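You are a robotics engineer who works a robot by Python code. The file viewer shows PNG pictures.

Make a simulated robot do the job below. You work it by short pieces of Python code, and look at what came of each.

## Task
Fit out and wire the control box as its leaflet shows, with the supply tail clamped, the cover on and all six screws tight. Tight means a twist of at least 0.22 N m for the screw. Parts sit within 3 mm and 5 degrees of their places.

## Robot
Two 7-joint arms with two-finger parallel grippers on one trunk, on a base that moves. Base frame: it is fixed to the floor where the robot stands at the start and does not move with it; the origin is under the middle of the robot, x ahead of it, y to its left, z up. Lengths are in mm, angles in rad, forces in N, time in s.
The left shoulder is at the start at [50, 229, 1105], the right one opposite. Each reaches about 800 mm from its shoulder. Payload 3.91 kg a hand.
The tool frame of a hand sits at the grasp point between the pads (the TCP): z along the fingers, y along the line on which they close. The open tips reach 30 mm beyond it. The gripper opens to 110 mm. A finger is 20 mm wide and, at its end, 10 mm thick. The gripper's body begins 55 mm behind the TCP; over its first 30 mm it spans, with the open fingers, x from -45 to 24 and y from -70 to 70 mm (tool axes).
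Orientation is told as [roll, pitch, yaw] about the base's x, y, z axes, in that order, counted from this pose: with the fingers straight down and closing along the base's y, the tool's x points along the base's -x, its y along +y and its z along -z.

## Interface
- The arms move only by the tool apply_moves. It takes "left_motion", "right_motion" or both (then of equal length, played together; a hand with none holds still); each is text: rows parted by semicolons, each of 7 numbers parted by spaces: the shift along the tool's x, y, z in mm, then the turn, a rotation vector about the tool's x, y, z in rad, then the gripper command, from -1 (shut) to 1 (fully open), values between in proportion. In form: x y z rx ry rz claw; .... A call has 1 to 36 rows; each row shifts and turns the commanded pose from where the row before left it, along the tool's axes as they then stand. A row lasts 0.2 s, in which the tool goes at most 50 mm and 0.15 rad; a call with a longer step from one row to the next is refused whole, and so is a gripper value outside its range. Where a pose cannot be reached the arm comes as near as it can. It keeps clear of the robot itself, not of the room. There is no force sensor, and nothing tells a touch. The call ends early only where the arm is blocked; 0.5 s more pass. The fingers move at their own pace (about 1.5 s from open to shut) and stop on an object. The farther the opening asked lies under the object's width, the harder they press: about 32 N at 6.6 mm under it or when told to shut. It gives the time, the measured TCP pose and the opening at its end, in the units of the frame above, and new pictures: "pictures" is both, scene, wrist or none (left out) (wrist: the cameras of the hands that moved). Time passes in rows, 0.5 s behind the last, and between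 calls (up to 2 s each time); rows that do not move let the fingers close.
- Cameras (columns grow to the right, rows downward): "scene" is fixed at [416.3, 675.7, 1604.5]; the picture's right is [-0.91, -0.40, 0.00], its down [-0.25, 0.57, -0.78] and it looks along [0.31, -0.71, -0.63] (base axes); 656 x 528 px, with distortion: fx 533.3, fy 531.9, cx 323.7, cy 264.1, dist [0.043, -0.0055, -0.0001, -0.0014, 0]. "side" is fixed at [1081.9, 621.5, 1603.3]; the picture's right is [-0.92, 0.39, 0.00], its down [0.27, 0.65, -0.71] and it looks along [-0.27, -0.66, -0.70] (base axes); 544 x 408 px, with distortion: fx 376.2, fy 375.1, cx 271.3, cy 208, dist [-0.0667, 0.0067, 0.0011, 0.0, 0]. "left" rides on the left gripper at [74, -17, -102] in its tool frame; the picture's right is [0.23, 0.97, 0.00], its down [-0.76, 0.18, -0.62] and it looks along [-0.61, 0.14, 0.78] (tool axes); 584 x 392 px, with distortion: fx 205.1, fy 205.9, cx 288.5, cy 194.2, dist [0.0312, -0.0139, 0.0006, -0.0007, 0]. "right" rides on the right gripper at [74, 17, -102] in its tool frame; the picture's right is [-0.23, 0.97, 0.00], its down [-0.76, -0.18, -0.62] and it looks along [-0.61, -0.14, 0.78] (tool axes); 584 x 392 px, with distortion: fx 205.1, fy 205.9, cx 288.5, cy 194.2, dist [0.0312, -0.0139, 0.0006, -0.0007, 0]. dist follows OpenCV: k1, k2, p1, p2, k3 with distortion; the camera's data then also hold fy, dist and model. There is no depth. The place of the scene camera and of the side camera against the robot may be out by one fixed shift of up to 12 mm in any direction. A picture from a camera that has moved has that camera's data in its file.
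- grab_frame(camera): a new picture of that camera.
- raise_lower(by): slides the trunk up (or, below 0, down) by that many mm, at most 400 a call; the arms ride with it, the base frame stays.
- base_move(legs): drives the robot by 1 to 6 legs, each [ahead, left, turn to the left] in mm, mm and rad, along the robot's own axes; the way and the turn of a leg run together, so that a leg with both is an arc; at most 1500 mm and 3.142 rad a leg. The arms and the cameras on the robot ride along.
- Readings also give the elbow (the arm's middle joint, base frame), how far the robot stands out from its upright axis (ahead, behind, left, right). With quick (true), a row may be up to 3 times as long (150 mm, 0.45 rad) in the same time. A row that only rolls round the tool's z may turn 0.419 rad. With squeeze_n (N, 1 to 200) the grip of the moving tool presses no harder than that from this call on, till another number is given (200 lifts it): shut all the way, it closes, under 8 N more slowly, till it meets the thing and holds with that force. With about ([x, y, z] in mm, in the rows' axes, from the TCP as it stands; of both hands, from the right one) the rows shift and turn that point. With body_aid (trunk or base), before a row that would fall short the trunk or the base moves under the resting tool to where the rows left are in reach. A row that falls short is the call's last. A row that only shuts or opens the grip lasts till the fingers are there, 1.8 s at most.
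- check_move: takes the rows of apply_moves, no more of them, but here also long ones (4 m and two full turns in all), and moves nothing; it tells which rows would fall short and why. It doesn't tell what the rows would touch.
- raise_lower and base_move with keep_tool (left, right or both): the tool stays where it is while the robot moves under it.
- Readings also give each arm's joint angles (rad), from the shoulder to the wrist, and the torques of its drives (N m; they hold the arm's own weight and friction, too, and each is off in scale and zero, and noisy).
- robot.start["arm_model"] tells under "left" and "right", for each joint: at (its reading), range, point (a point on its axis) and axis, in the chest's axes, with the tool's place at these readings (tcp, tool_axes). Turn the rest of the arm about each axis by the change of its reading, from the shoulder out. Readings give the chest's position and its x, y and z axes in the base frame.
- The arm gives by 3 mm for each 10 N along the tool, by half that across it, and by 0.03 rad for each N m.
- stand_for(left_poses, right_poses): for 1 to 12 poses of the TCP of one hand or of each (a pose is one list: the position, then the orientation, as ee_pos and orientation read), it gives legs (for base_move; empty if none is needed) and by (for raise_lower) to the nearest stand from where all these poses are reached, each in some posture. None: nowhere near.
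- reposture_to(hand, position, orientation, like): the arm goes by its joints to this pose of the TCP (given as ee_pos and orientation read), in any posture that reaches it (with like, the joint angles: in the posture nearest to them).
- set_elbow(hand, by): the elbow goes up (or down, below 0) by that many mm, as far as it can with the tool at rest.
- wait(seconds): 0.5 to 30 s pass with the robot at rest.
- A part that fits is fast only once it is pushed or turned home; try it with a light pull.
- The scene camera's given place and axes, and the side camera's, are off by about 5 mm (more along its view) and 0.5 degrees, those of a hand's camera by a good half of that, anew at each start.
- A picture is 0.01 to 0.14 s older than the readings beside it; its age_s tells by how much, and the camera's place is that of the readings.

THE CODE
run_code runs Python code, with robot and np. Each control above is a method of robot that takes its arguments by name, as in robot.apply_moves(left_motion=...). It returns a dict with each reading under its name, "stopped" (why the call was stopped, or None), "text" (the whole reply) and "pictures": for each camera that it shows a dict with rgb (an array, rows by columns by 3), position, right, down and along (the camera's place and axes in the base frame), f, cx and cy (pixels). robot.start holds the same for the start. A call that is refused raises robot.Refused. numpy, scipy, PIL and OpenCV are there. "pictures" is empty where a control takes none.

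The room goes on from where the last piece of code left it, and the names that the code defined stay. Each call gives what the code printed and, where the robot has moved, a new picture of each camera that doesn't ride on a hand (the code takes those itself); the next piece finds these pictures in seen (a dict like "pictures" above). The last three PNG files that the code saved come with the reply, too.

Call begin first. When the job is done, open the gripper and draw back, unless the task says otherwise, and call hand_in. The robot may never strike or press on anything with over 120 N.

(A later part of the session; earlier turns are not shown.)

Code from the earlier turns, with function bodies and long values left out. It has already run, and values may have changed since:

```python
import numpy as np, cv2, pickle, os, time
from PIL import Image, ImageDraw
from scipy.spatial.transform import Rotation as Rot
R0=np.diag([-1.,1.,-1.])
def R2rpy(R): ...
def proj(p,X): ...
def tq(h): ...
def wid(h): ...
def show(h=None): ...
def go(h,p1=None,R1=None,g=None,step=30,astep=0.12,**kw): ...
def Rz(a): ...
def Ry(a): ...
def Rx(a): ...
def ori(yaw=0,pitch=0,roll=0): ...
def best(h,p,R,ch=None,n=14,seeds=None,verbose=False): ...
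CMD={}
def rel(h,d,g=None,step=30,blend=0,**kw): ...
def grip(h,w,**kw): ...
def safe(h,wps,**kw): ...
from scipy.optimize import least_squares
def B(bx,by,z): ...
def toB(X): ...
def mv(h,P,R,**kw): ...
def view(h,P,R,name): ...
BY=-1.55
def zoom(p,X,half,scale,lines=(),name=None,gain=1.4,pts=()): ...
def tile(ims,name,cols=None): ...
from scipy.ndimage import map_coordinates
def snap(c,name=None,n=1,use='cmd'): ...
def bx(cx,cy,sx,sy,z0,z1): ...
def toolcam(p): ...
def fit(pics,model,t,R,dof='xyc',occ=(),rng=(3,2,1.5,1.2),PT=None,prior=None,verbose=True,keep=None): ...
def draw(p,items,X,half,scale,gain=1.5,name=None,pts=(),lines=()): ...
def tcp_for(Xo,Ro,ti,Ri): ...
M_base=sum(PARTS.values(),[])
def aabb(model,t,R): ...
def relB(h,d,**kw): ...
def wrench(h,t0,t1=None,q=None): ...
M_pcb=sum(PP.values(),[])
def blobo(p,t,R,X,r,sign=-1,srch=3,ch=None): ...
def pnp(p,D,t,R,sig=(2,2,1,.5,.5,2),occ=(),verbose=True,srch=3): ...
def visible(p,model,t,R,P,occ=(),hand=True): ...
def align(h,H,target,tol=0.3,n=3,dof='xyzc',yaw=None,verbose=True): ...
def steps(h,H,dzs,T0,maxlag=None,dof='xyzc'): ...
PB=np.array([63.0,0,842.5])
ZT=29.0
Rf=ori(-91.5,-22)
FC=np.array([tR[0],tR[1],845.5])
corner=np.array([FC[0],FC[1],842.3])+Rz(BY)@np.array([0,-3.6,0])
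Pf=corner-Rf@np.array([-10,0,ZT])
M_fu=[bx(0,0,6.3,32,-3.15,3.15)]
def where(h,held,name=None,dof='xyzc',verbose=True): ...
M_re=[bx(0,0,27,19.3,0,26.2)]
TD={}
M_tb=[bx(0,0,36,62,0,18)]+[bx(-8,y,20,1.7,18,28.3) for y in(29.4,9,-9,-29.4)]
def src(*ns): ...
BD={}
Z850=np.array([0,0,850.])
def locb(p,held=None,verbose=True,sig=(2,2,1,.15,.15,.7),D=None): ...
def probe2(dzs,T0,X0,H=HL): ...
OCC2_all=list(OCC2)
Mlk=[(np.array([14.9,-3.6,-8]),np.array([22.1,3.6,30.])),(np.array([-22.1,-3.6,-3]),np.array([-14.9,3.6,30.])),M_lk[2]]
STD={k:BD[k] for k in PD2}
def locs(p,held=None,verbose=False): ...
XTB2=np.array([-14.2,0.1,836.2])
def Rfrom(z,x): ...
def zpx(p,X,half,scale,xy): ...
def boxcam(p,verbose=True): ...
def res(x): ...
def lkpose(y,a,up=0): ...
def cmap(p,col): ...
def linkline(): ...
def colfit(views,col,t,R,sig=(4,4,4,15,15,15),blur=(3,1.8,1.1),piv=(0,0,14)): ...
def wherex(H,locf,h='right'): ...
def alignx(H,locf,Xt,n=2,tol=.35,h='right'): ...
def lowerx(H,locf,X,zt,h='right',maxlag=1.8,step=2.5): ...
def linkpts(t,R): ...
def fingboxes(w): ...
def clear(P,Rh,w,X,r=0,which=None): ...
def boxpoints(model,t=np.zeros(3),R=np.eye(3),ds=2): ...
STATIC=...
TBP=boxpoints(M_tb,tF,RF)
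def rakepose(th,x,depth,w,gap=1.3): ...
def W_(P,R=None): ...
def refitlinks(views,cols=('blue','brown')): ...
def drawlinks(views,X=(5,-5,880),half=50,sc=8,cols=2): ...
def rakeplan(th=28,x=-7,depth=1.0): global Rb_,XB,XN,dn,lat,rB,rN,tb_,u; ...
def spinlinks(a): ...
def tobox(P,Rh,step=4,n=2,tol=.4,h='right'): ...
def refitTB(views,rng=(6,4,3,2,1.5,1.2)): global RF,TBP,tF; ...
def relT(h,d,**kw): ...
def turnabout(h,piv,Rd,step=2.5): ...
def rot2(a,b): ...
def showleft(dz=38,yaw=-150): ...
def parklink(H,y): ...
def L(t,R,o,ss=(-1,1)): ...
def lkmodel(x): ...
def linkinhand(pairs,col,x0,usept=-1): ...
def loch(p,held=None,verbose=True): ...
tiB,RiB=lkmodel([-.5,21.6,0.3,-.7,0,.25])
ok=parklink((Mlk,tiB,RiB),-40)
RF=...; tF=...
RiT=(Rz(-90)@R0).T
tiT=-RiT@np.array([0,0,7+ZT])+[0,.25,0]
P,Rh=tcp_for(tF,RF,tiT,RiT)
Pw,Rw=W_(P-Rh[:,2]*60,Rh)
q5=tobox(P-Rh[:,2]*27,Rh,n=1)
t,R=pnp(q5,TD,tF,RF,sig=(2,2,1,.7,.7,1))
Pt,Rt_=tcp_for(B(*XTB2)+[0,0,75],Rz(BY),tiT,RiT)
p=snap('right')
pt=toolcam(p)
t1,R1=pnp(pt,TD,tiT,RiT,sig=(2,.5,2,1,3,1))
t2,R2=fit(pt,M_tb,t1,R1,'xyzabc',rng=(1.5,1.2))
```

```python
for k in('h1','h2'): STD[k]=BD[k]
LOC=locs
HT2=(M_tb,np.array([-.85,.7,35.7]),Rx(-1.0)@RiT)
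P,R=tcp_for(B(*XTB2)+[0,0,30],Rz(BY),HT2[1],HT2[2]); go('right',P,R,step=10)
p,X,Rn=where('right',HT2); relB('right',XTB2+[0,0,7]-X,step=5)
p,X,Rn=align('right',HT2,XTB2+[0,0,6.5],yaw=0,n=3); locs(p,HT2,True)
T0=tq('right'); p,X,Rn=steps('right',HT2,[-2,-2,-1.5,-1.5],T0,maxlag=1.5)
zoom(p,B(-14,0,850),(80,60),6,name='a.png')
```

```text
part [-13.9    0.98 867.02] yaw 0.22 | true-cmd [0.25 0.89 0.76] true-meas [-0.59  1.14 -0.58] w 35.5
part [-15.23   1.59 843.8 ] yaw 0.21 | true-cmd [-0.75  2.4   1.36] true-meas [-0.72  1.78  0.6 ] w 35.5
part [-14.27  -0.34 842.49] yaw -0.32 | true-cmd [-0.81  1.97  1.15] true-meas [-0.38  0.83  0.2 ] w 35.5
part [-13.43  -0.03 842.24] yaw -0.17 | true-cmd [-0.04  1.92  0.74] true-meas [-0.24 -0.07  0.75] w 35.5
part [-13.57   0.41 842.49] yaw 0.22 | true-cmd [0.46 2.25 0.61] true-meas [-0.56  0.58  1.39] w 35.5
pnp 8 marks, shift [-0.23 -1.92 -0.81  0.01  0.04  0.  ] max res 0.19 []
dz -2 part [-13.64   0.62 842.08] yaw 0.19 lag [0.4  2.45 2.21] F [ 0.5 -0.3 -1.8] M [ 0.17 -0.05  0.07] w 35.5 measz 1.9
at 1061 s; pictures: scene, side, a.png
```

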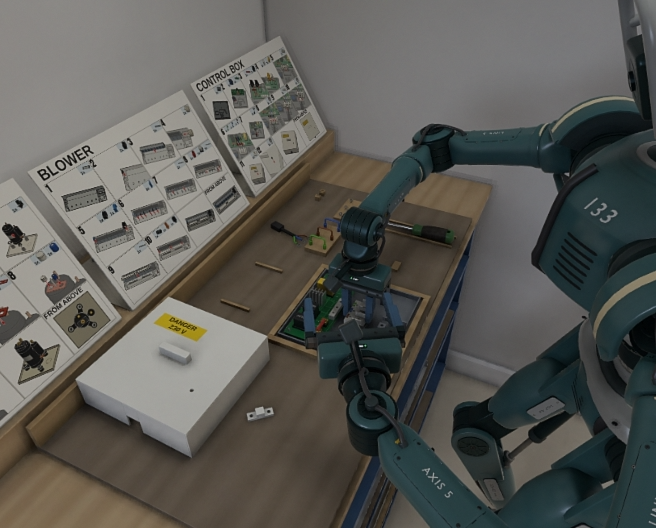

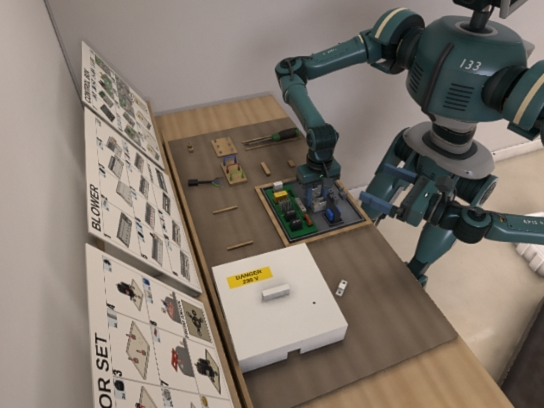

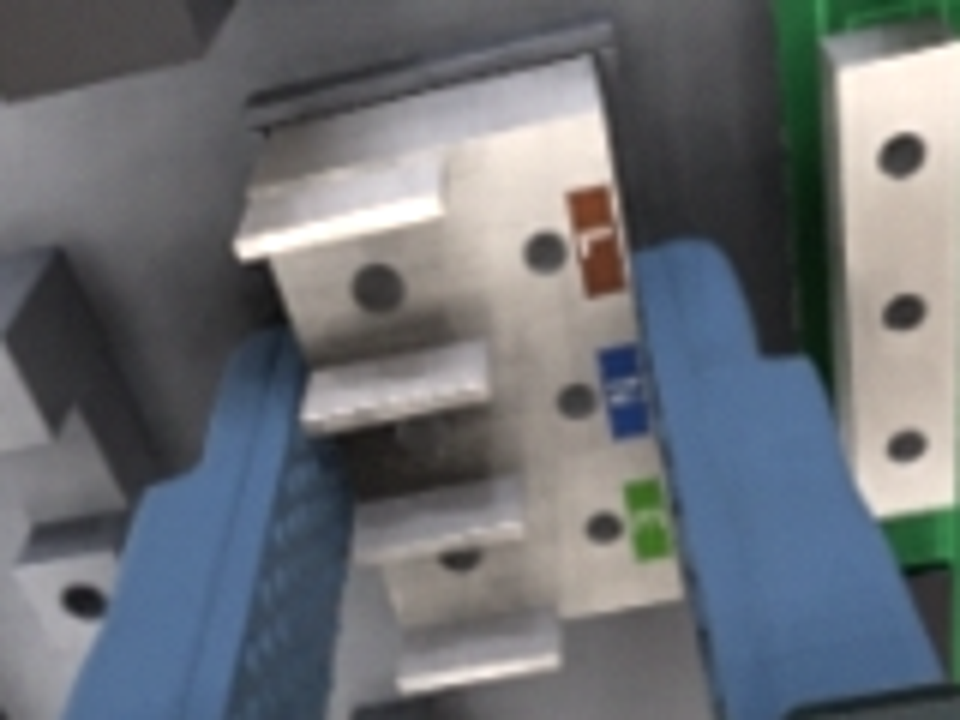

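```python
relB('right',[-.6,-.5,2.5],step=2); p,X,Rn=align('right',HT2,XTB2+[0,0,7],n=2)
l0=(p['true']-p['cmd'][0])[2]
T0=tq('right'); p,X,Rn=steps('right',HT2,[-2,-2,-1.5,-1.5],T0,maxlag=l0+1.8)
```

```text
part [-15.01  -0.13 842.73] yaw 0.19 | true-cmd [-0.42  2.22  0.36] true-meas [ 0.65  1.27 -0.76] w 35.5
part [-14.9   -0.23 843.29] yaw 0.22 | true-cmd [-1.11  1.92  0.45] true-meas [-0.62  0.57 -2.1 ] w 35.5
part [-13.89   0.25 843.68] yaw 0.21 | true-cmd [-0.65  2.13  0.91] true-meas [-0.7   0.12  0.68] w 35.5
dz -2 part [-13.47   0.52 842.51] yaw 0.22 lag [-0.21  2.39  1.75] F [-0.2 -0.2 -1.9] M [ 0.08 -0.2   0.05] w 35.5 measz 0.9
dz -2 part [-14.02   0.48 839.08] yaw 0.25 lag [-0.79  2.36  0.31] F [-0.7 -0.9 -0.2] M [ 0.09 -0.04 -0.01] w 35.5 measz 1.6
dz -1.5 part [-13.87   0.64 838.53] yaw 0.23 lag [-0.6   2.51  1.26] F [-0.4 -0.2 -1.6] M [ 0.02 -0.2   0.01] w 35.5 measz 1.7
dz -1.5 part [-13.72   0.63 837.07] yaw 0.23 lag [-0.55  2.44  1.31] F [-0.9 -1.7 -1.3] M [ 0.32 -0.19 -0.07] w 35.8 measz 1.3
at 1065 s; pictures: scene, side
```

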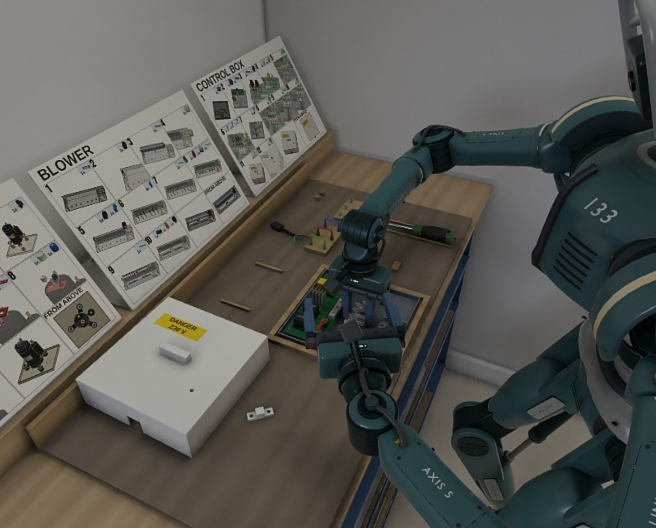

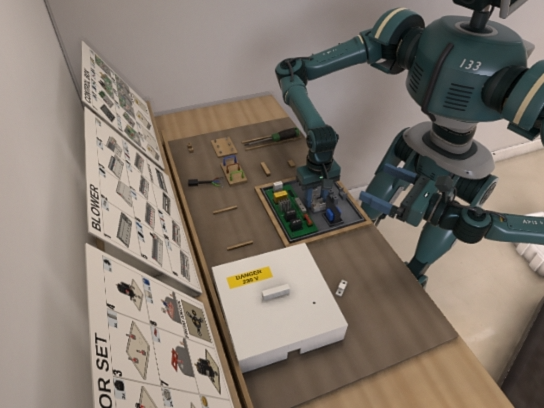

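```python
o=probe2([-1.5],T0,XTB2,HT2); p,X0,_=where('right',HT2)
def lagnow(H):
    p,X,_=where('right',H,verbose=False); return (p['true']-p['cmd'][0])[2]
def pushprobe(H,T0,X0,l0,push,pull=2.2):
    """push to a lag of push mm, then pull in small steps to pull mm; True if it holds"""
    o=probe2([lagnow(H)-l0-push],T0,X0,H); z0=o[-1][1]
    probe2([o[-1][2]-l0],T0,X0,H); out=[]
    for i in range(int(round(pull/.55))):
        rel('right',[0,0,.55],step=2); p,X,_=where('right',H,verbose=False); out.append(((X-X0)[2]-z0,wrench('right',T0)[0][2]))
    ok=out[-1][0]<.6; print('   pull:',' | '.join('%.2f %.1f'%x for x in out),'FAST' if ok else 'LOOSE')
    rel('right',[0,0,-pull],step=2); return ok
for push in(2,3,4,5,6.5,8):
    if pushprobe(HT2,T0,X0,.7,push): break
```

```text
-1.5: 0.47 2.4 -6.8
part [-13.66   0.56 836.69] yaw 0.30 | true-cmd [-0.78  2.29  2.42] true-meas [-1.03  0.18 -0.4 ] w 35.8
-0.3: -0.01 2.7 -6.1
2.0: 0.17 0.9 -0.3
   pull: 0.20 -0.4 | 0.20 3.3 | 0.22 2.4 | 0.25 6.5 FAST
at 1068 s; pictures: scene, side
```

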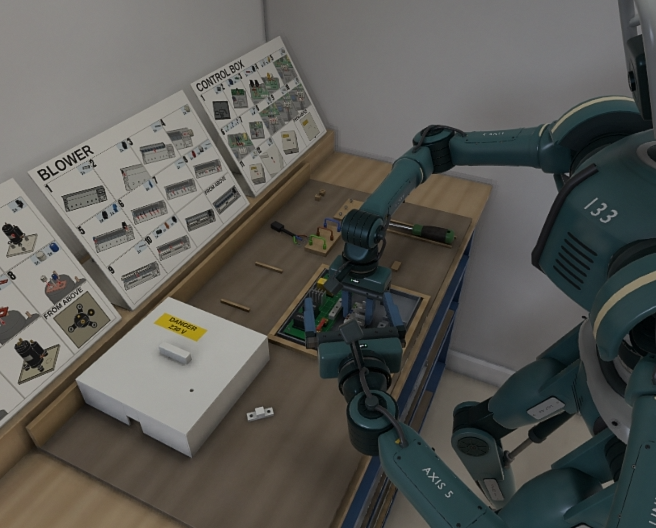

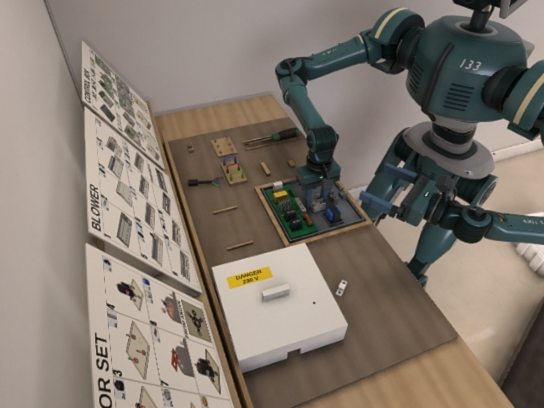

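```python
probe2([-3,3],T0,X0,HT2)
grip('right',42); rel('right',[0,0,55],step=8,blend=1)
OCC2=OCC2_all[:13]
LOC=lambda p,held=None: locb(p,held,False,D={**BD,**STD})
HTCP=([],np.zeros(3),R0.T)
def verify(name,cx,cy,top,w,depth=10,yaw=0):
    print('==',name); Xt=np.array([cx,cy,top-depth+ZT])-Rz(yaw)@np.array([0,.25,0])
    if abs(wid('right')-w-5.5)>1: grip('right',w+5.5)
    mv('right',B(*Xt)+[0,0,45],ori(BY+yaw)); go('right',B(*Xt)+[0,0,depth+8],step=8)
    align('right',HTCP,Xt+[0,0,depth+8],n=1,verbose=False); rel('right',[0,0,-depth-8],step=4); p,X,_=align('right',HTCP,Xt,n=3,tol=.25,verbose=False)
    grip('right',0); T0=tq('right'); p,X0,_=where('right',HTCP,verbose=False); l0=(p['true']-p['cmd'][0])[2]; print('off',(X0-Xt).round(2),'w',wid('right'),'l0 %.1f'%l0)
    ok=pushprobe(HTCP,T0,X0,l0,3.2)
    probe2([-3.2,3.2],T0,X0,HTCP)
    if ok: grip('right',w+5); rel('right',[0,0,45],step=8,blend=1)
    return ok,T0,X0
ok,T0,X0=verify('board',79.2,-5,875.1,18)
if ok: ok,T0,X0=verify('relay 2',77,32,870.7,19.3)
if ok: ok,T0,X0=verify('relay 1',77,69.9,870.7,19.3)
```

```text
-3.0: -0.00 3.7 -7.9 | 3.0: 0.12 0.8 1.9
== board
off [ 0.47  0.12 -0.42] w 17.2 l0 0.2
-3.2: 0.11 3.5 -7.4
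3.3: 0.01 0.1 1.7
   pull: -0.07 0.4 | -0.01 3.8 | 0.03 2.8 | 0.08 7.9 FAST
-3.2: -0.05 3.2 -0.9 | 3.2: -0.01 0.0 7.8
== relay 2
off [ 0.16  0.1  -0.2 ] w 19.0 l0 0.2
-3.2: 0.02 3.4 -8.5
3.2: -0.00 0.2 0.8
   pull: 0.01 -0.3 | 0.03 3.6 | 0.06 6.9 | 0.10 6.8 FAST
-3.2: 0.01 3.4 -6.3 | 3.2: -0.20 -0.0 0.3
== relay 1
off [ 0.84  0.25 -0.25] w 18.9 l0 -0.2
-3.2: -0.19 2.8 -7.5
3.0: -0.18 -0.2 0.5
   pull: 0.07 0.1 | 0.15 2.7 | 0.22 2.2 | 0.96 2.8 LOOSE
-3.2: -0.17 3.0 -7.9 | 3.2: -0.05 -0.1 0.2
at 1110 s; pictures: scene, side
```

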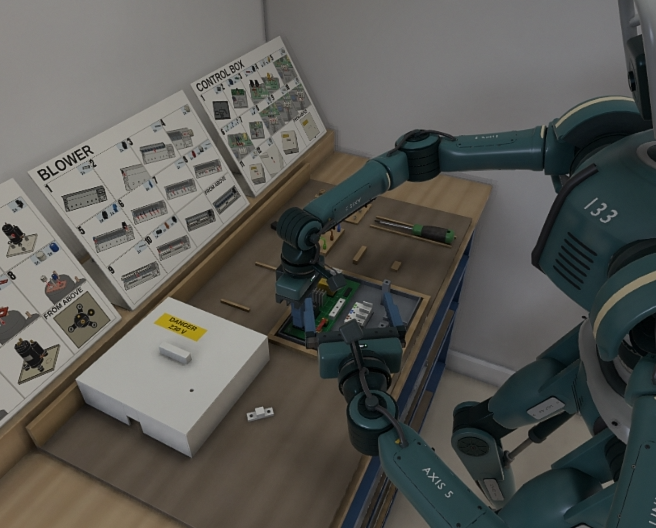

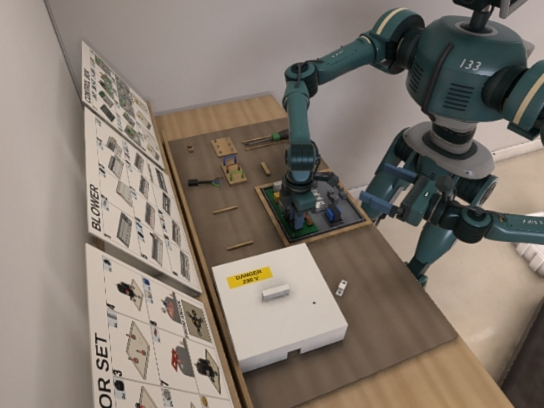

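```python
def Rael(az,el,up=1):
    d=np.array([np.cos(np.radians(az))*np.cos(np.radians(el)),np.sin(np.radians(az))*np.cos(np.radians(el)),-np.sin(np.radians(el))]); return Rfrom(d,[0,0,up])
grip('left',0)
r=safe('left',[(np.array([630,135,945.]),Rael(-60,8))]); show('left')
pl=snap('left'); Image.fromarray(np.clip(pl['rgb']*1.2,0,255).astype(np.uint8)).resize((584*3,392*3),Image.BICUBIC).crop((0,0,1752,700)).save('a.png')
```

```text
left [631.4, 134.2, 943.1] [0.0, 1.428, 2.092] w 0.0 q [0.63, 0.98, -1.08, 1.82, -0.51, 0.51, -1.7] elb [278.0, 432.0, 1038.6]
at 1113 s; pictures: scene, side, a.png
```

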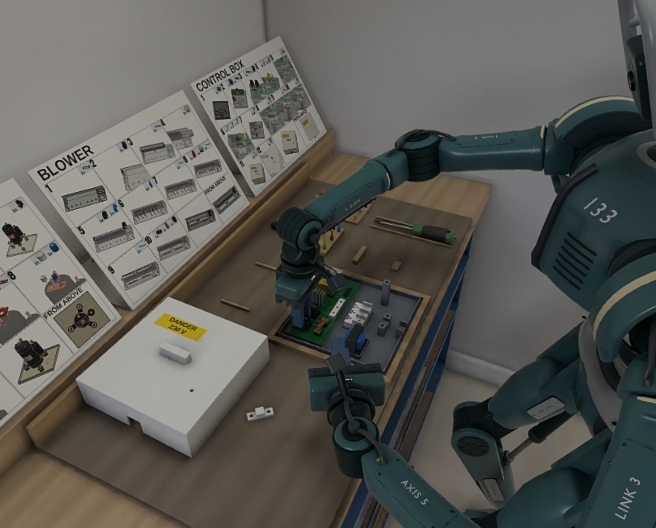

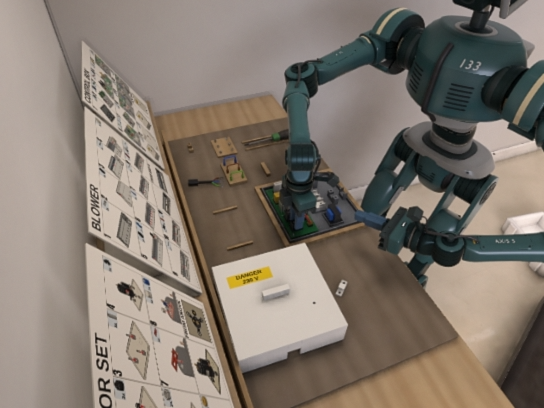

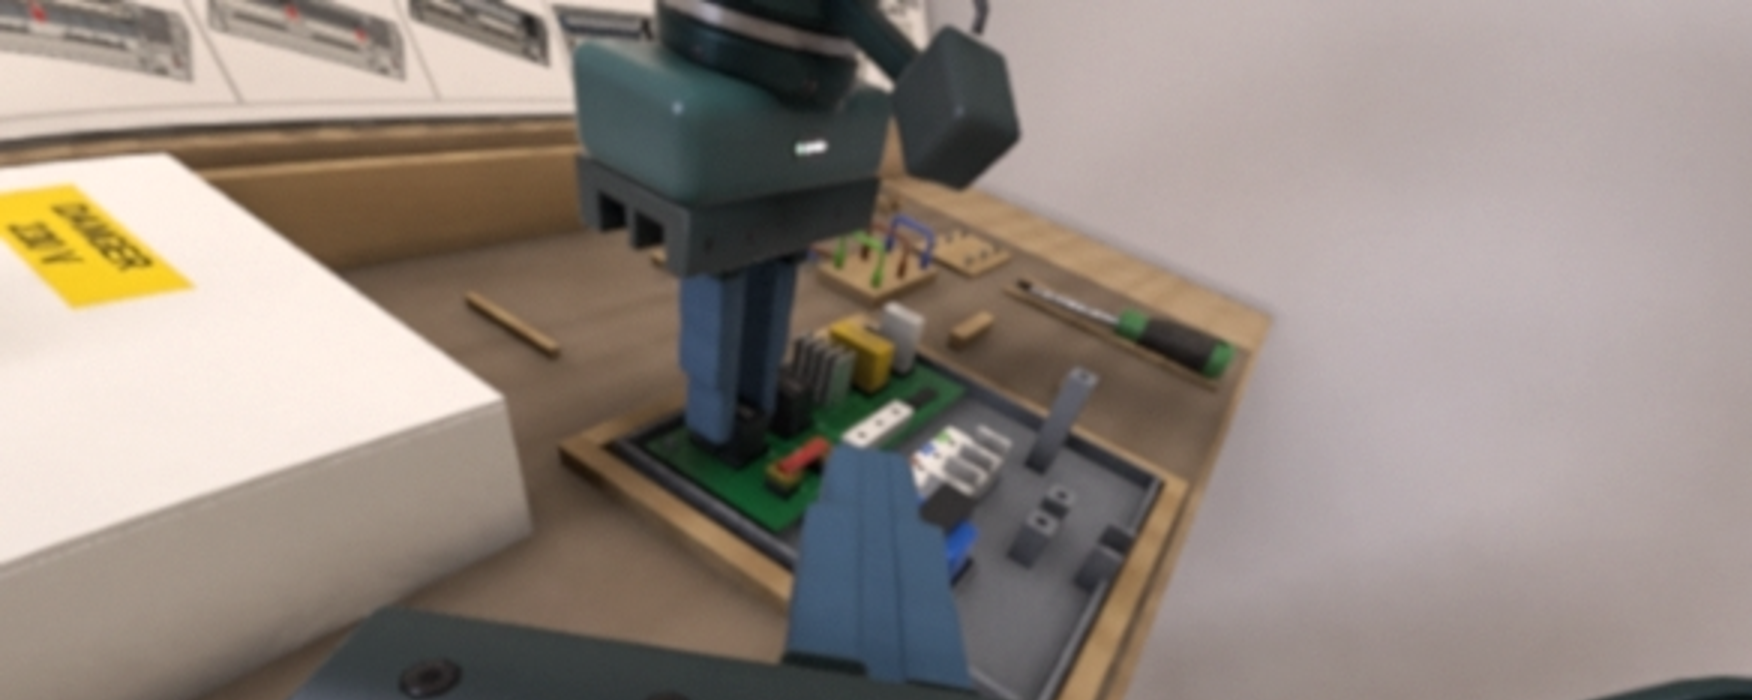

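```python
def grey(c='left',n=2): return np.mean([snap(c)['rgb'].astype(np.float32) for i in range(n)],0)
def rise(p,A,Bm,X,r=6):
    uv=proj(p,X)[0]; d=proj(p,np.array(X)+[0,0,1])[0]-uv
    yy,xx=np.mgrid[-r:r+1,-r:r+1]; A_=cv2.GaussianBlur(A,(0,0),.8); B_=cv2.GaussianBlur(Bm,(0,0),.8)
    def sm(I,s): return np.stack([map_coordinates(I[...,k],[uv[1]+yy+s*d[1],uv[0]+xx+s*d[0]],order=3) for k in range(3)])
    x0,y0=int(uv[0])-r-12,int(uv[1])-r-12; A_=A_[y0:y0+2*r+25,x0:x0+2*r+25]; B_=B_[y0:y0+2*r+25,x0:x0+2*r+25]; uv=uv-[x0,y0]
    a=sm(A_,0); a=a/a.mean()
    def f(s): b=sm(B_,s[0]); return (b/b.mean()-a).ravel()
    return least_squares(f,[0.],diff_step=None,x_scale=1,jac='3-point').x[0]
def watch(dzs,pts,T0,h='right',stop=None):
    pl=snap('left'); A=grey(); tot=0; out=None
    for dz in dzs:
        rel(h,[0,0,dz],step=2); tot+=dz; Bm=grey(); out={k:rise(pl,A,Bm,X,r) for k,(X,r) in pts.items()}
        print('cmd %+.1f'%tot,' '.join('%s %+.2f'%kv for kv in out.items()),'F %.1f'%wrench(h,T0)[0][2])
        if stop and out['hand']>stop: break
    return tot,out
ptsW={'hand':(CMD['right'][0]+CMD['right'][1]@np.array([-10,25,-50]),8),'fuse':(B(39,72,857),6),'rim':(B(80,107,848),5),'frame':(B(125,125,845),5),'header':(B(33,0,854),7),'post':(B(-45,-70,897),5)}
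zoom(pl,B(40,30,870),(110,80),4,pts=[(X,(255,0,0)) for X,r in ptsW.values()],name='a.png') if False else None
tot,out=watch([.6]*5,ptsW,T0)
rel('right',[0,0,-tot],step=2)
```

```text
cmd +0.6 hand +0.83 fuse +0.23 rim +1.42 frame +1.18 header +0.53 post +0.77 F 2.4
cmd +1.2 hand +0.98 fuse +0.03 rim +1.07 frame +0.75 header +0.16 post +0.53 F 2.6
cmd +1.8 hand +1.48 fuse +0.16 rim +1.04 frame +0.80 header +0.27 post +0.58 F 1.7
cmd +2.4 hand +2.47 fuse +0.21 rim +1.01 frame +0.79 header +0.37 post +0.62 F 2.8
cmd +3.0 hand +3.88 fuse +0.25 rim +0.99 frame +0.79 header +0.36 post +0.56 F 1.9
at 1116 s; pictures: scene, side
```

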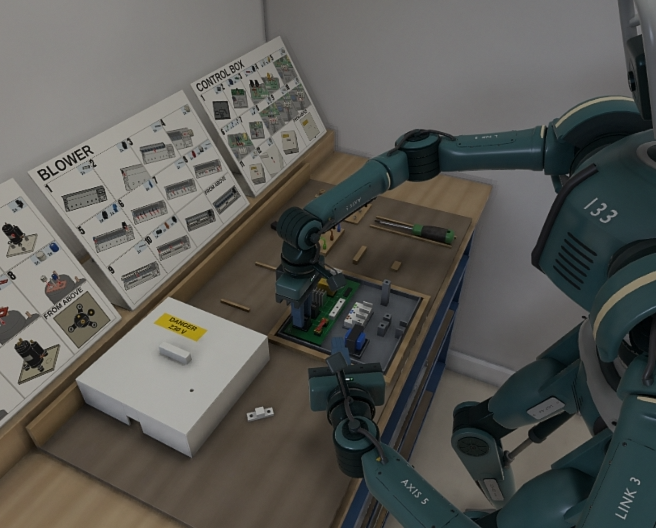

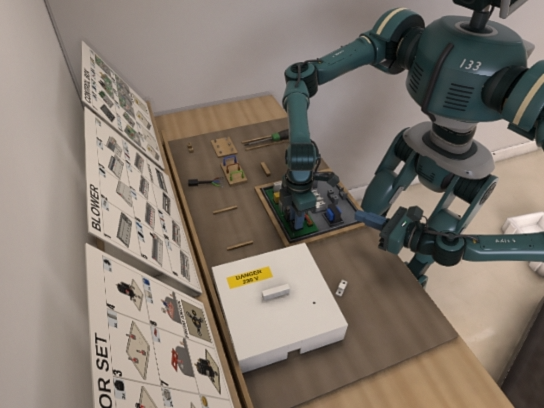

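```python
l0=-.1
ok=pushprobe(HTCP,T0,X0,l0,3.5)
if not ok:
    ok=pushprobe(HTCP,T0,X0,l0,7)
p=snap('right'); zoom(p,B(77,70,860),(60,50),7,name='a.png')
```

```text
-2.7: 0.00 2.7 -5.7
2.8: -0.12 -0.2 0.6
   pull: 0.56 1.4 | 1.43 2.4 | 2.04 1.9 | 2.55 2.4 LOOSE
-5.2: -0.12 5.0 -10.9
5.1: -0.10 -0.1 2.5
   pull: 0.44 2.0 | 0.82 2.4 | 1.85 1.2 | 2.38 3.3 LOOSE
at 1124 s; pictures: scene, side, a.png
```

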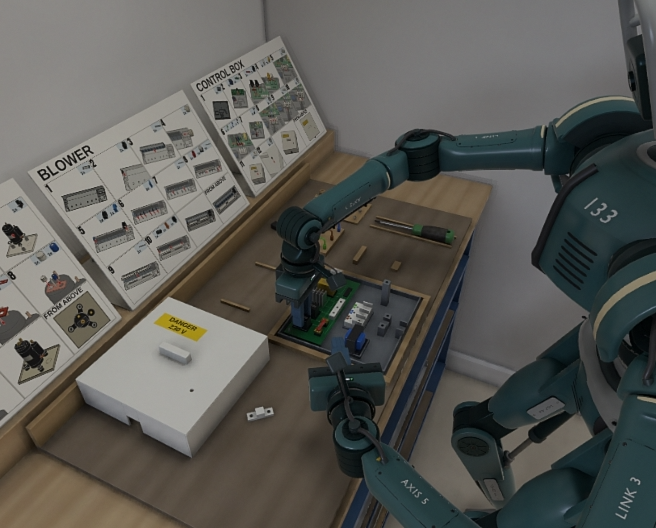

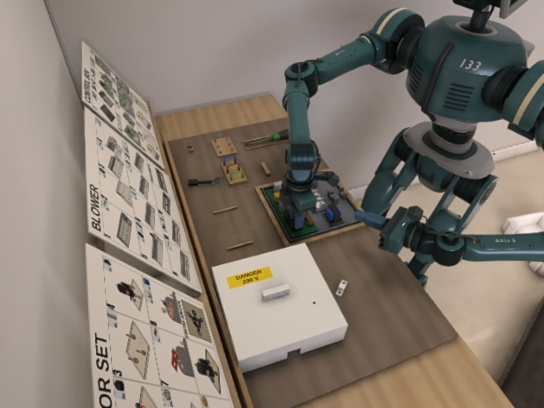

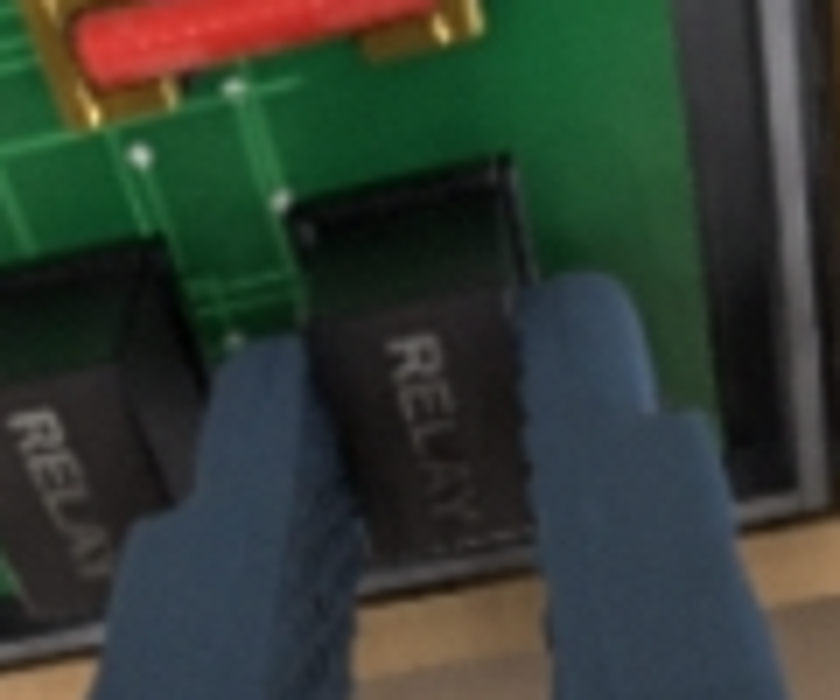

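```python
probe2([lagnow(HTCP)-l0-1.0,1.0],T0,X0,HTCP)
grip('right',24.5); robot.wait(seconds=1); grip('right',0); T0=tq('right')
ok=pushprobe(HTCP,T0,X0,l0,4)
if not ok:
    print('-- afresh'); probe2([3,3,4,-4,-3,-3],T0,X0,HTCP)
    ok=pushprobe(HTCP,T0,X0,l0,4)
```

```text
1.0: 1.74 0.7 0.5 | 1.0: 2.55 0.5 2.2
-2.6: 3.62 4.2 -8.5
4.3: 3.52 -0.2 2.9
   pull: -0.06 6.7 | 0.06 7.7 | 0.09 8.0 | 0.14 8.0 FAST
at 1131 s; pictures: scene, side
```

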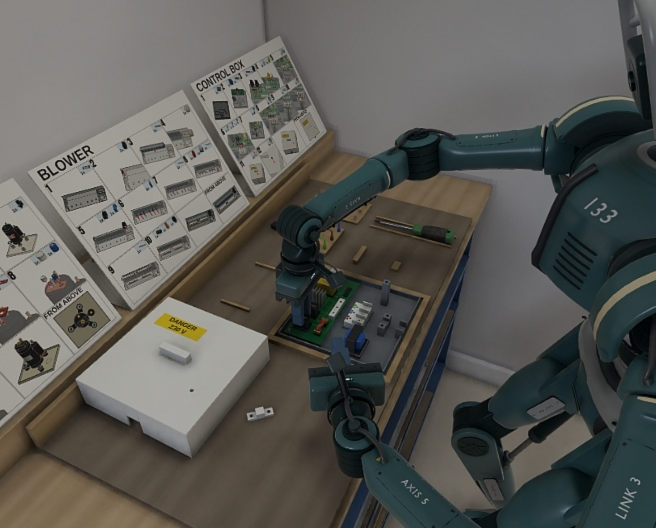

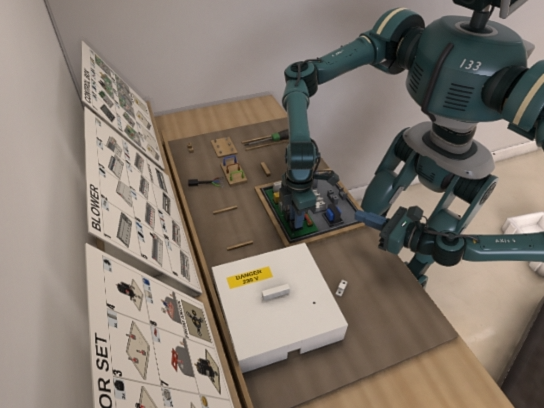

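```python
probe2([-2.5,2.5],T0,X0,HTCP)
grip('right',25); rel('right',[0,0,60],step=8,blend=1); grip('right',90)
p=view('right',B(70,60,935),ori(-1.55,0,0),'rl1'); q=boxcam(p)
p2=view('right',B(40,40,935),ori(-60,-25,0),'rl2'); q2=boxcam(p2)
print(M_re)
for cy in(69.9,32):
    t,R=fit([q,q2],[bx(0,0,27,19.3,0,26.2)],np.array([77.1,cy,844.5]),np.eye(3),'xyzabc',keep=lambda P:P[:,2]>8,occ=[]); print(cy,t.round(2),np.degrees(Rot.from_matrix(R).as_rotvec()).round(1),'top centre',(t+R@np.array([0,0,26.2])).round(2))
tile([draw(v,[([bx(0,0,27,19.3,0,26.2)],np.array([77.1,cy,844.5]),np.eye(3)) for cy in(69.9,32)],[77,50,860],(55,45),8,gain=2.2) for v in(q,q2)],'a.png')
```

```text
-2.5: 3.11 1.9 -3.7 | 2.5: 4.77 1.0 1.3
right [753.5, 6.4, 937.0] [-0.001, 0.0, -0.028] w 90.1 q [1.42, 0.26, -1.53, 1.26, -1.71, 1.53, -1.88] elb [636.0, -271.3, 1141.4]
pnp 7 marks, shift [ 1.71 -0.85  0.37 -0.01  0.02 -0.14] max res 0.14 []
right [721.9, -11.9, 937.0] [-0.007, 0.434, -1.052] w 90.1 q [1.25, 0.5, -1.33, 1.44, -1.49, 1.37, -0.98] elb [618.6, -346.6, 1101.4]
pnp 10 marks, shift [ 0.45  0.52  0.26 -0.   -0.01  0.02] max res 0.16 []
[(array([-13.5 ,  -9.65,   0.  ]), array([13.5 ,  9.65, 26.2 ]))]
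fit t [ 73.23  71.5  850.3 ] n 112 / 207 res 0.28
69.9 [ 73.23  71.5  850.3 ] [ 2.7  1.3 -0.5] top centre [ 73.82  70.28 876.47]
fit t [ 78.32  31.21 844.93] n 120 / 243 res 0.29
32 [ 78.32  31.21 844.93] [-3.5 -4.3 -0. ] top centre [ 76.34  32.79 871.01]
at 1140 s; pictures: scene, side, a.png
```

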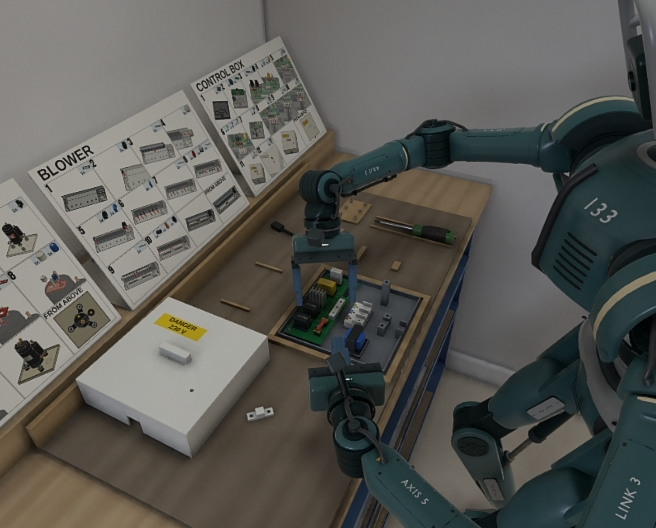

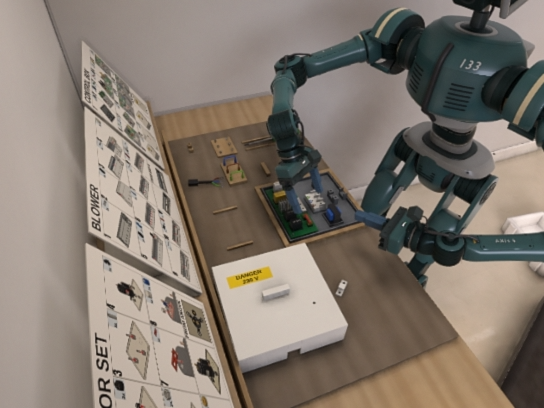

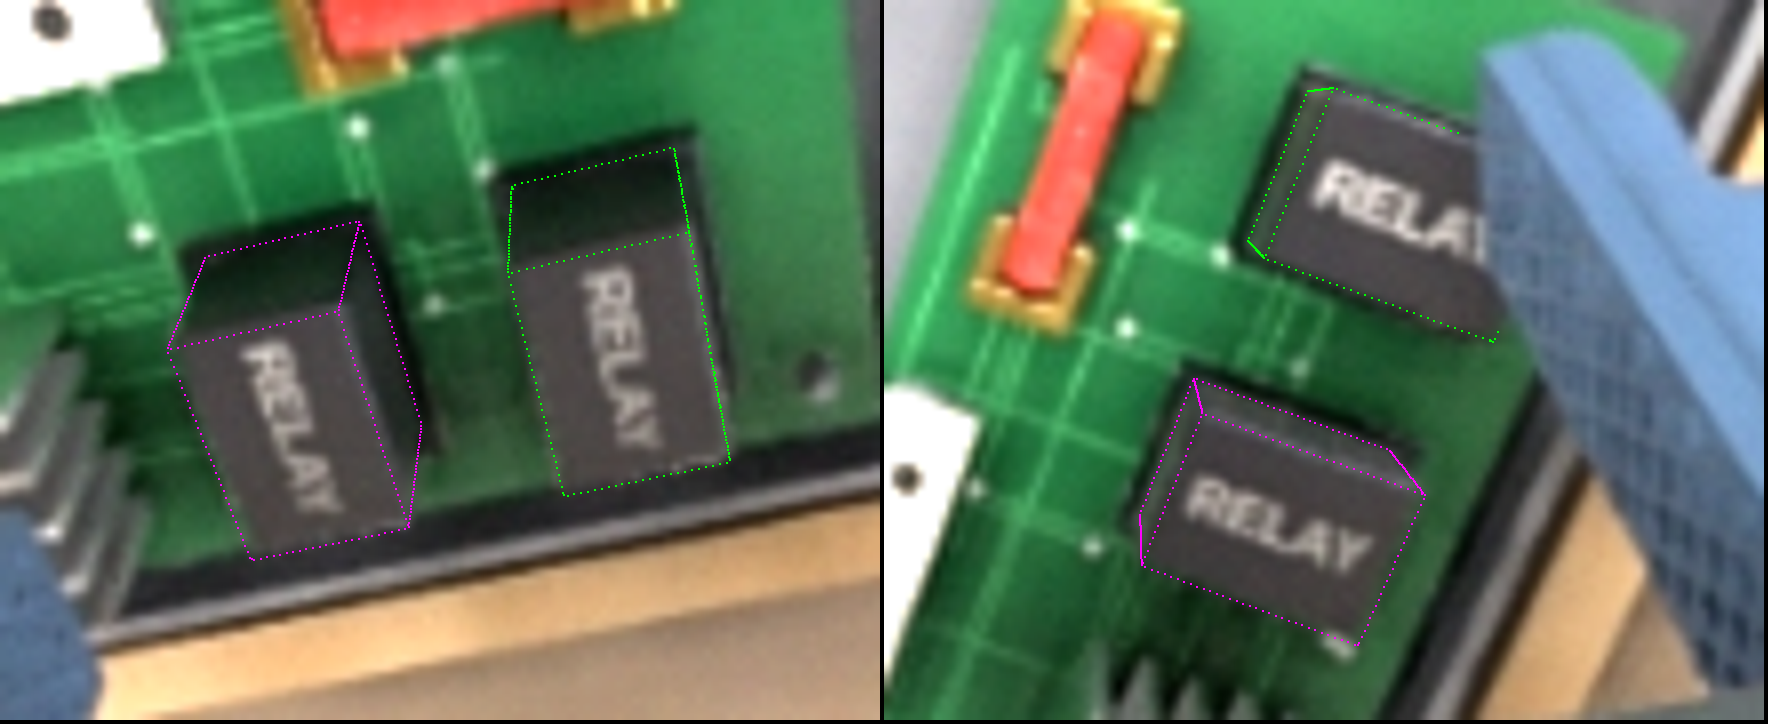

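```python
def take(cx,cy,top,w,depth=10,yaw=0):
    Xt=np.array([cx,cy,top-depth+ZT])-Rz(yaw)@np.array([0,.25,0])
    if abs(wid('right')-w-5.5)>1: grip('right',w+5.5)
    mv('right',B(*Xt)+[0,0,45],ori(BY+yaw)); go('right',B(*Xt)+[0,0,depth+8],step=8)
    align('right',HTCP,Xt+[0,0,depth+8],n=1,verbose=False); rel('right',[0,0,-depth-8],step=4); p,X,_=align('right',HTCP,Xt,n=3,tol=.25,verbose=False)
    grip('right',0); T0=tq('right'); print('off',(X-Xt).round(2),'w',wid('right')); return T0
def handpt(): return (CMD['right'][0]+CMD['right'][1]@np.array([-10,25,-50]),8)
T0=take(77,69.9,870.7,19.3)
ptsW['hand']=handpt(); ptsW.pop('post',None)
rel('right',[0,0,-1],step=2)
tot,out=watch([-2,2,1,.5,.5,.5,.5],ptsW,T0,stop=1.2)
rel('right',[0,0,1-tot],step=2)
```

```text
off [-0.18  0.   -0.2 ] w 18.8
cmd -2.0 hand -0.06 fuse -0.07 rim -0.00 frame +0.02 header -0.05 F -9.7
cmd +0.0 hand +0.34 fuse +0.20 rim +0.44 frame +0.53 header +0.29 F -2.2
cmd +1.0 hand +0.19 fuse +0.09 rim +0.07 frame +0.06 header +0.17 F -0.9
cmd +1.5 hand +0.09 fuse -0.20 rim -0.02 frame +0.01 header -0.16 F 2.5
cmd +2.0 hand +0.19 fuse +0.03 rim +0.48 frame +0.35 header -0.16 F 0.7
cmd +2.5 hand +0.15 fuse -0.37 rim +0.70 frame +0.38 header -0.58 F 4.0
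cmd +3.0 hand +0.14 fuse -0.30 rim +0.44 frame +0.39 header -0.53 F 5.6
at 1153 s; pictures: scene, side
```

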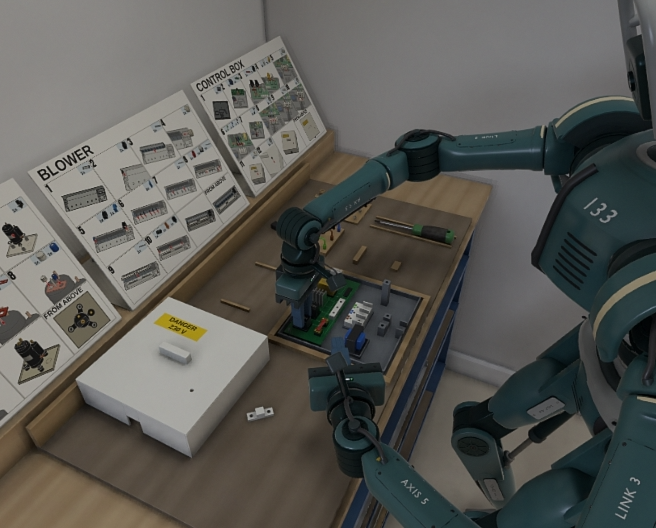

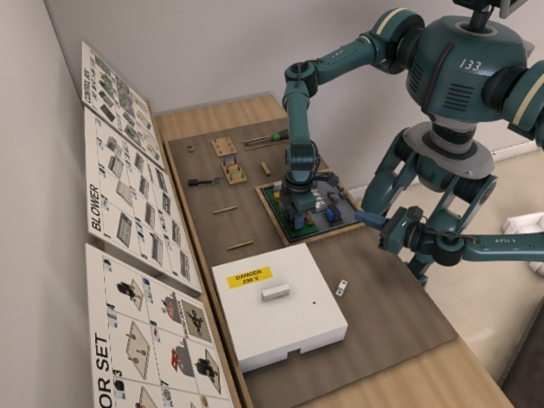

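```python
def check(name,cx,cy,top,w,depth=10,yaw=0):
    print('==',name); T0=take(cx,cy,top,w,depth,yaw)
    pts={'hand':handpt(),'header':(B(33,0,854),7),'frame':(B(-125,125,845),5)}
    rel('right',[0,0,-1],step=2)
    tot,out=watch([-2,3,.7,.6,.6],pts,T0,stop=1.3); rel('right',[0,0,1-tot],step=2)
    ok=out['hand']<.7; print('FAST' if ok else 'LOOSE?')
    grip('right',w+5); rel('right',[0,0,45],step=8,blend=1); return ok
grip('right',24.5); rel('right',[0,0,45],step=8,blend=1)
res_=[check('white',71.1,-77.7,880.7,11.5),check('yellow',77.1,-41.8,873,17.4)]
```

```text
== white
off [0.16 0.19 0.48] w 11.0
cmd -2.0 hand -0.20 header +0.01 frame -0.13 F -6.6
cmd +1.0 hand -0.00 header +0.25 frame +0.71 F 0.4
cmd +1.7 hand +1.85 header -0.34 frame -0.12 F 0.9
LOOSE?
== yellow
off [-0.6   0.33 -0.04] w 17.0
cmd -2.0 hand -0.28 header +0.02 frame -0.24 F -8.4
cmd +1.0 hand -0.35 header +0.27 frame -0.91 F -2.1
cmd +1.7 hand -0.62 header +0.15 frame -0.05 F 0.2
cmd +2.3 hand -0.54 header +0.04 frame -0.02 F -0.5
cmd +2.9 hand -0.05 header -0.04 frame +0.23 F 1.9
FAST
at 1178 s; pictures: scene, side
```

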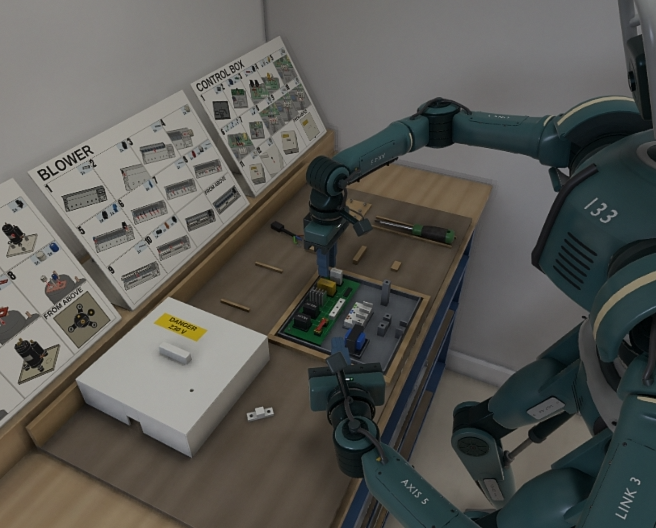

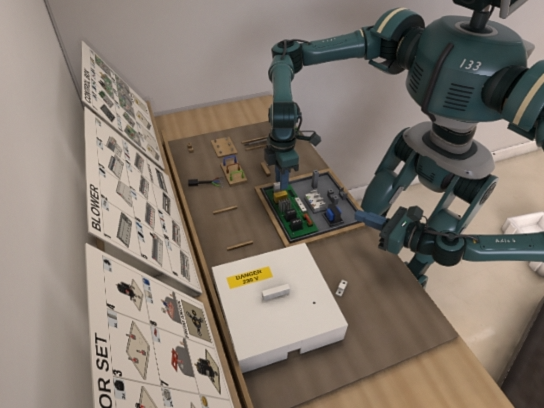

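```python
def markpx(p,tb,Rb,D,held=None):
    occ=[(lo+PB-Z850,hi+PB-Z850) for lo,hi in M_pcb]+[(lo-Z850,hi-Z850) for lo,hi in OCC2 if not(abs(lo[2]-835.4)<.1 and abs(lo[0]+32.6)<.1)]
    if held is not None:
        m,ti,Ri=held; occ+=aabb(m,toB(p['tcp']+p['Rt']@ti)-Z850,Rz(BY).T@p['Rt']@Ri)
    t=tb+Rb@Z850; ob={}
    for k,(X,r,sg,ch) in D.items():
        ring=X+np.array([[0,0,0],[1,0,0],[-1,0,0],[0,1,0],[0,-1,0]])*(r+1.2)+[0,0,.3]
        if not visible(p,[],t,Rb,ring,occ).all(): continue
        o=blobo(p,t,Rb,X,r,sg,2.5,ch)
        if o is not None and o[2]>3: ob[k]=o[0]
    return ob
class Tracker:
    """hand's shift against the box since the first picture, from one fixed set of marks"""
    def __init__(s,D=None,held=None,h='right'):
        s.h=h; s.D=D or {**BD,**STD}; s.held=held; s.p=snap(h); s.tb,s.Rb=locb(s.p,held,False,D=s.D); s.ob=markpx(s.p,s.tb,s.Rb,s.D,held); s.c0=CMD[h][0].copy()
    def __call__(s):
        p=dict(s.p); p['rgb']=snap(s.h)['rgb']; t=s.tb+s.Rb@Z850; ob={}
        for k in s.ob:
            X,r,sg,ch=s.D[k]; o=blobo(p,t,s.Rb,X,r,sg,3.5,ch)
            if o is not None: ob[k]=o[0]
        X=np.array([s.D[k][0] for k in ob])@s.Rb.T+t; d=np.array([ob[k]-s.ob[k] for k in ob]); u0=proj(s.p,X); c=s.p['tcp']
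        def f(x):
            e=(proj(s.p,(X-c-x[:3])@Rot.from_rotvec(np.radians(x[3:])).as_matrix()+c)-u0-d)/.12; e=e/np.sqrt(np.sqrt(1+(e**2).sum(1)/6))[:,None]
            return np.r_[e.ravel(),x[:3]/[1,1,3],x[3:]/.08]
        return least_squares(f,np.zeros(6)).x[:3]
def fasttest(tr,T0,push=3,pull=2.1,h='right'):
    rel(h,[0,0,-push],step=2); a=tr(); Fp=wrench(h,T0)[0][2]; rel(h,[0,0,push+min(0,a[2])],step=2); out=[(tr()[2]-a[2],wrench(h,T0)[0][2])]; tot=0
    for i in range(3):
        rel(h,[0,0,pull/3],step=2); tot+=pull/3; out.append((tr()[2]-a[2],wrench(h,T0)[0][2]))
        if out[-1][0]>.9: break
    ok=out[-1][0]<.45; print('   %d marks; push moved'%len(tr.ob),a.round(2),'F %.1f; pull:'%Fp,' | '.join('%.2f %.1f'%x for x in out),'FAST' if ok else 'LOOSE')
    rel(h,[0,0,-tot-(0 if ok else .7)],step=2); return ok
def check(name,cx,cy,top,w,depth=10,yaw=0,tries=3):
    print('==',name); Xt=np.array([cx,cy,top-depth+ZT])-Rz(yaw)@np.array([0,.25,0])
    if abs(wid('right')-w-5.5)>1: grip('right',w+5.5)
    mv('right',B(*Xt)+[0,0,45],ori(BY+yaw)); go('right',B(*Xt)+[0,0,depth+8],step=8)
    align('right',HTCP,Xt+[0,0,depth+8],n=1,verbose=False); rel('right',[0,0,-depth-8],step=4)
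    for i in range(tries):
        p,X,_=align('right',HTCP,Xt,n=3,tol=.25,verbose=False)
        grip('right',0,squeeze_n=7); robot.wait(seconds=.6); T0=tq('right'); print('off',(X-Xt).round(2),'w',wid('right'))
        ok=fasttest(Tracker(),T0); grip('right',w+5.5)
        if ok: break
    rel('right',[0,0,45],step=8,blend=1); return ok
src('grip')
res_=[check('white',71.1,-77.7,880.7,11.5),check('yellow',77.1,-41.8,873,17.4)]
```

```text
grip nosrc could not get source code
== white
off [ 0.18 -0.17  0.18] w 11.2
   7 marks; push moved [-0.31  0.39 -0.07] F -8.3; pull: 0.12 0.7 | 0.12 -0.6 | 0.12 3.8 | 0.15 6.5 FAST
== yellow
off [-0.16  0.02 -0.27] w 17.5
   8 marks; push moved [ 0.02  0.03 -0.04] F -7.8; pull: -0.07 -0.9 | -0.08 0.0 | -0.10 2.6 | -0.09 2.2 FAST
at 1202 s; pictures: scene, side
```

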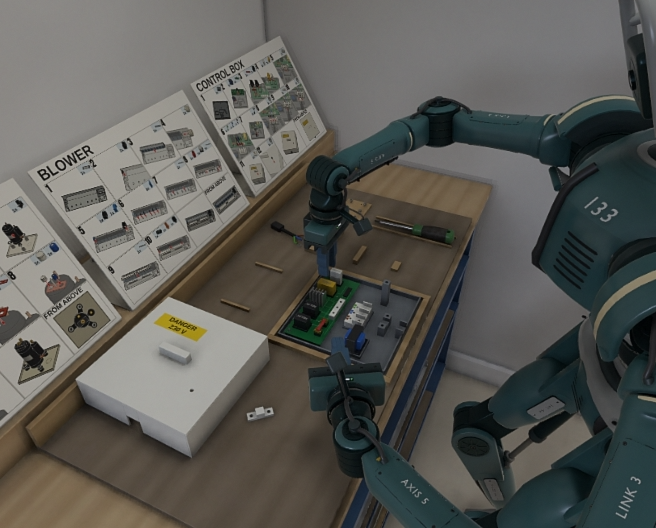

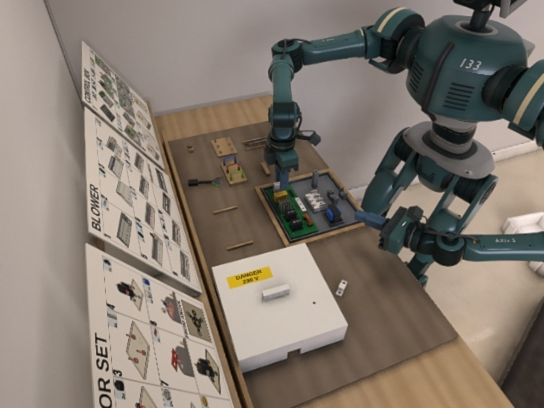

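```python
print(np.degrees(R2rpy(Rf)).round(1),FC,corner,Pf,M_fu)
FU=np.array([39.3,62.2,857.7])
STATIC2=np.vstack([boxpoints([b for b in M_base if b[1][2]>845],ds=3),boxpoints([(lo+PB,hi+PB) for lo,hi in M_pcb[1:]],ds=1),boxpoints(OCC2_all[:3]+OCC2_all[4:13])])
for yaw,pit in((-90,40),(-90,-40),(-90,30),(-90,-30)):
    Rh=Rz(yaw)@Ry(pit)@R0
    lowx=10.2*np.sign(-Rh[2,0]); c=np.array([lowx,.25,29]); P=FU+[0,0,-5]-Rh@c
    print(yaw,pit,'clear %.1f'%clear(P,Rh,12,STATIC2),'fuse in tool',(Rh.T@(FU-P)).round(1),best('right',B(*P),Rz(BY)@Rh)[:3])
```

```text
[ -0.   22.  -91.5] [ 934.80598684 -460.03262355  845.5       ] [ 934.70860934 -463.63130631  842.3       ] [ 934.66694212 -465.22251352  872.93439772] [(array([ -3.15, -16.  ,  -3.15]), array([ 3.15, 16.  ,  3.15]))]
-90 40 clear 2.0 fuse in tool [-7.   0.3 25.2] (array([ 0.95412363,  0.62467706, -1.22046016,  1.62593813, -1.748475  ,  0.92319893, -0.49777434]), np.float64(0.042195654284345324), np.float64(0.8873318700228616))
-90 -40 clear 1.9 fuse in tool [ 7.   0.2 25.2] (array([ 1.34855496, -0.32378446, -1.90461657,  0.50604649, -1.74999515,  1.89031791, -0.4625171 ]), np.float64(0.02002537500395476), np.float64(0.07764553677679836))
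-90 30 clear 0.3 fuse in tool [-7.7  0.3 24.7] (array([ 1.09784921,  0.56327556, -1.35272074,  1.59498532, -1.78855996,  1.03983924, -0.36318176]), np.float64(0.041964463599847096), np.float64(0.9182846766280464))
-90 -30 clear 0.2 fuse in tool [ 7.7  0.2 24.7] (array([ 1.44365602, -0.13407163, -1.91048568,  0.84803201, -1.61189784,  1.74492534, -0.30991261]), np.float64(0.001794079111647594), np.float64(0.2622046630096777))
at 1202 s; pictures: none, as the robot has not moved
```

```python
Rh=Rz(-90)@Ry(40)@R0; c=np.array([10.2*np.sign(-Rh[2,0]),.25,29]); P=FU+[0,0,-4.6]-Rh@c
grip('right',12); Pw,Rw=W_(P+[0,0,50],Rh); r=mv('right',Pw,Rw); rel('right',[0,0,-34],step=8)
q=tobox(P+[0,0,14],Rh,n=1); t,R=fit(q,M_fu,FU,np.eye(3),'x',verbose=True)
q=tobox(P,Rh,step=3,n=3,tol=.3); im0=zoom(q,FU,(45,40),8)
grip('right',0,squeeze_n=7); robot.wait(seconds=.6); print(wid('right')); T0=tq('right')
q=boxcam(snap('right'),False); im1=zoom(q,FU,(45,40),8)
ok=fasttest(Tracker(),T0,push=2.5,pull=1.9); grip('right',12); rel('right',[0,0,50],step=6,blend=1)
tile([im0,im1],'a.png')
```

```text
left over [-0.57  0.03  0.12]
fit t [ 39.35  62.2  857.7 ] n 25 / 50 res 0.35
left over [-0.12  0.37 -0.01]
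6.1
   1 marks; push moved [0.02 0.   0.02] F -4.6; pull: -0.08 -0.9 | -0.17 2.2 | -0.17 4.1 | -0.20 2.6 FAST
at 1218 s; pictures: scene, side, a.png
```

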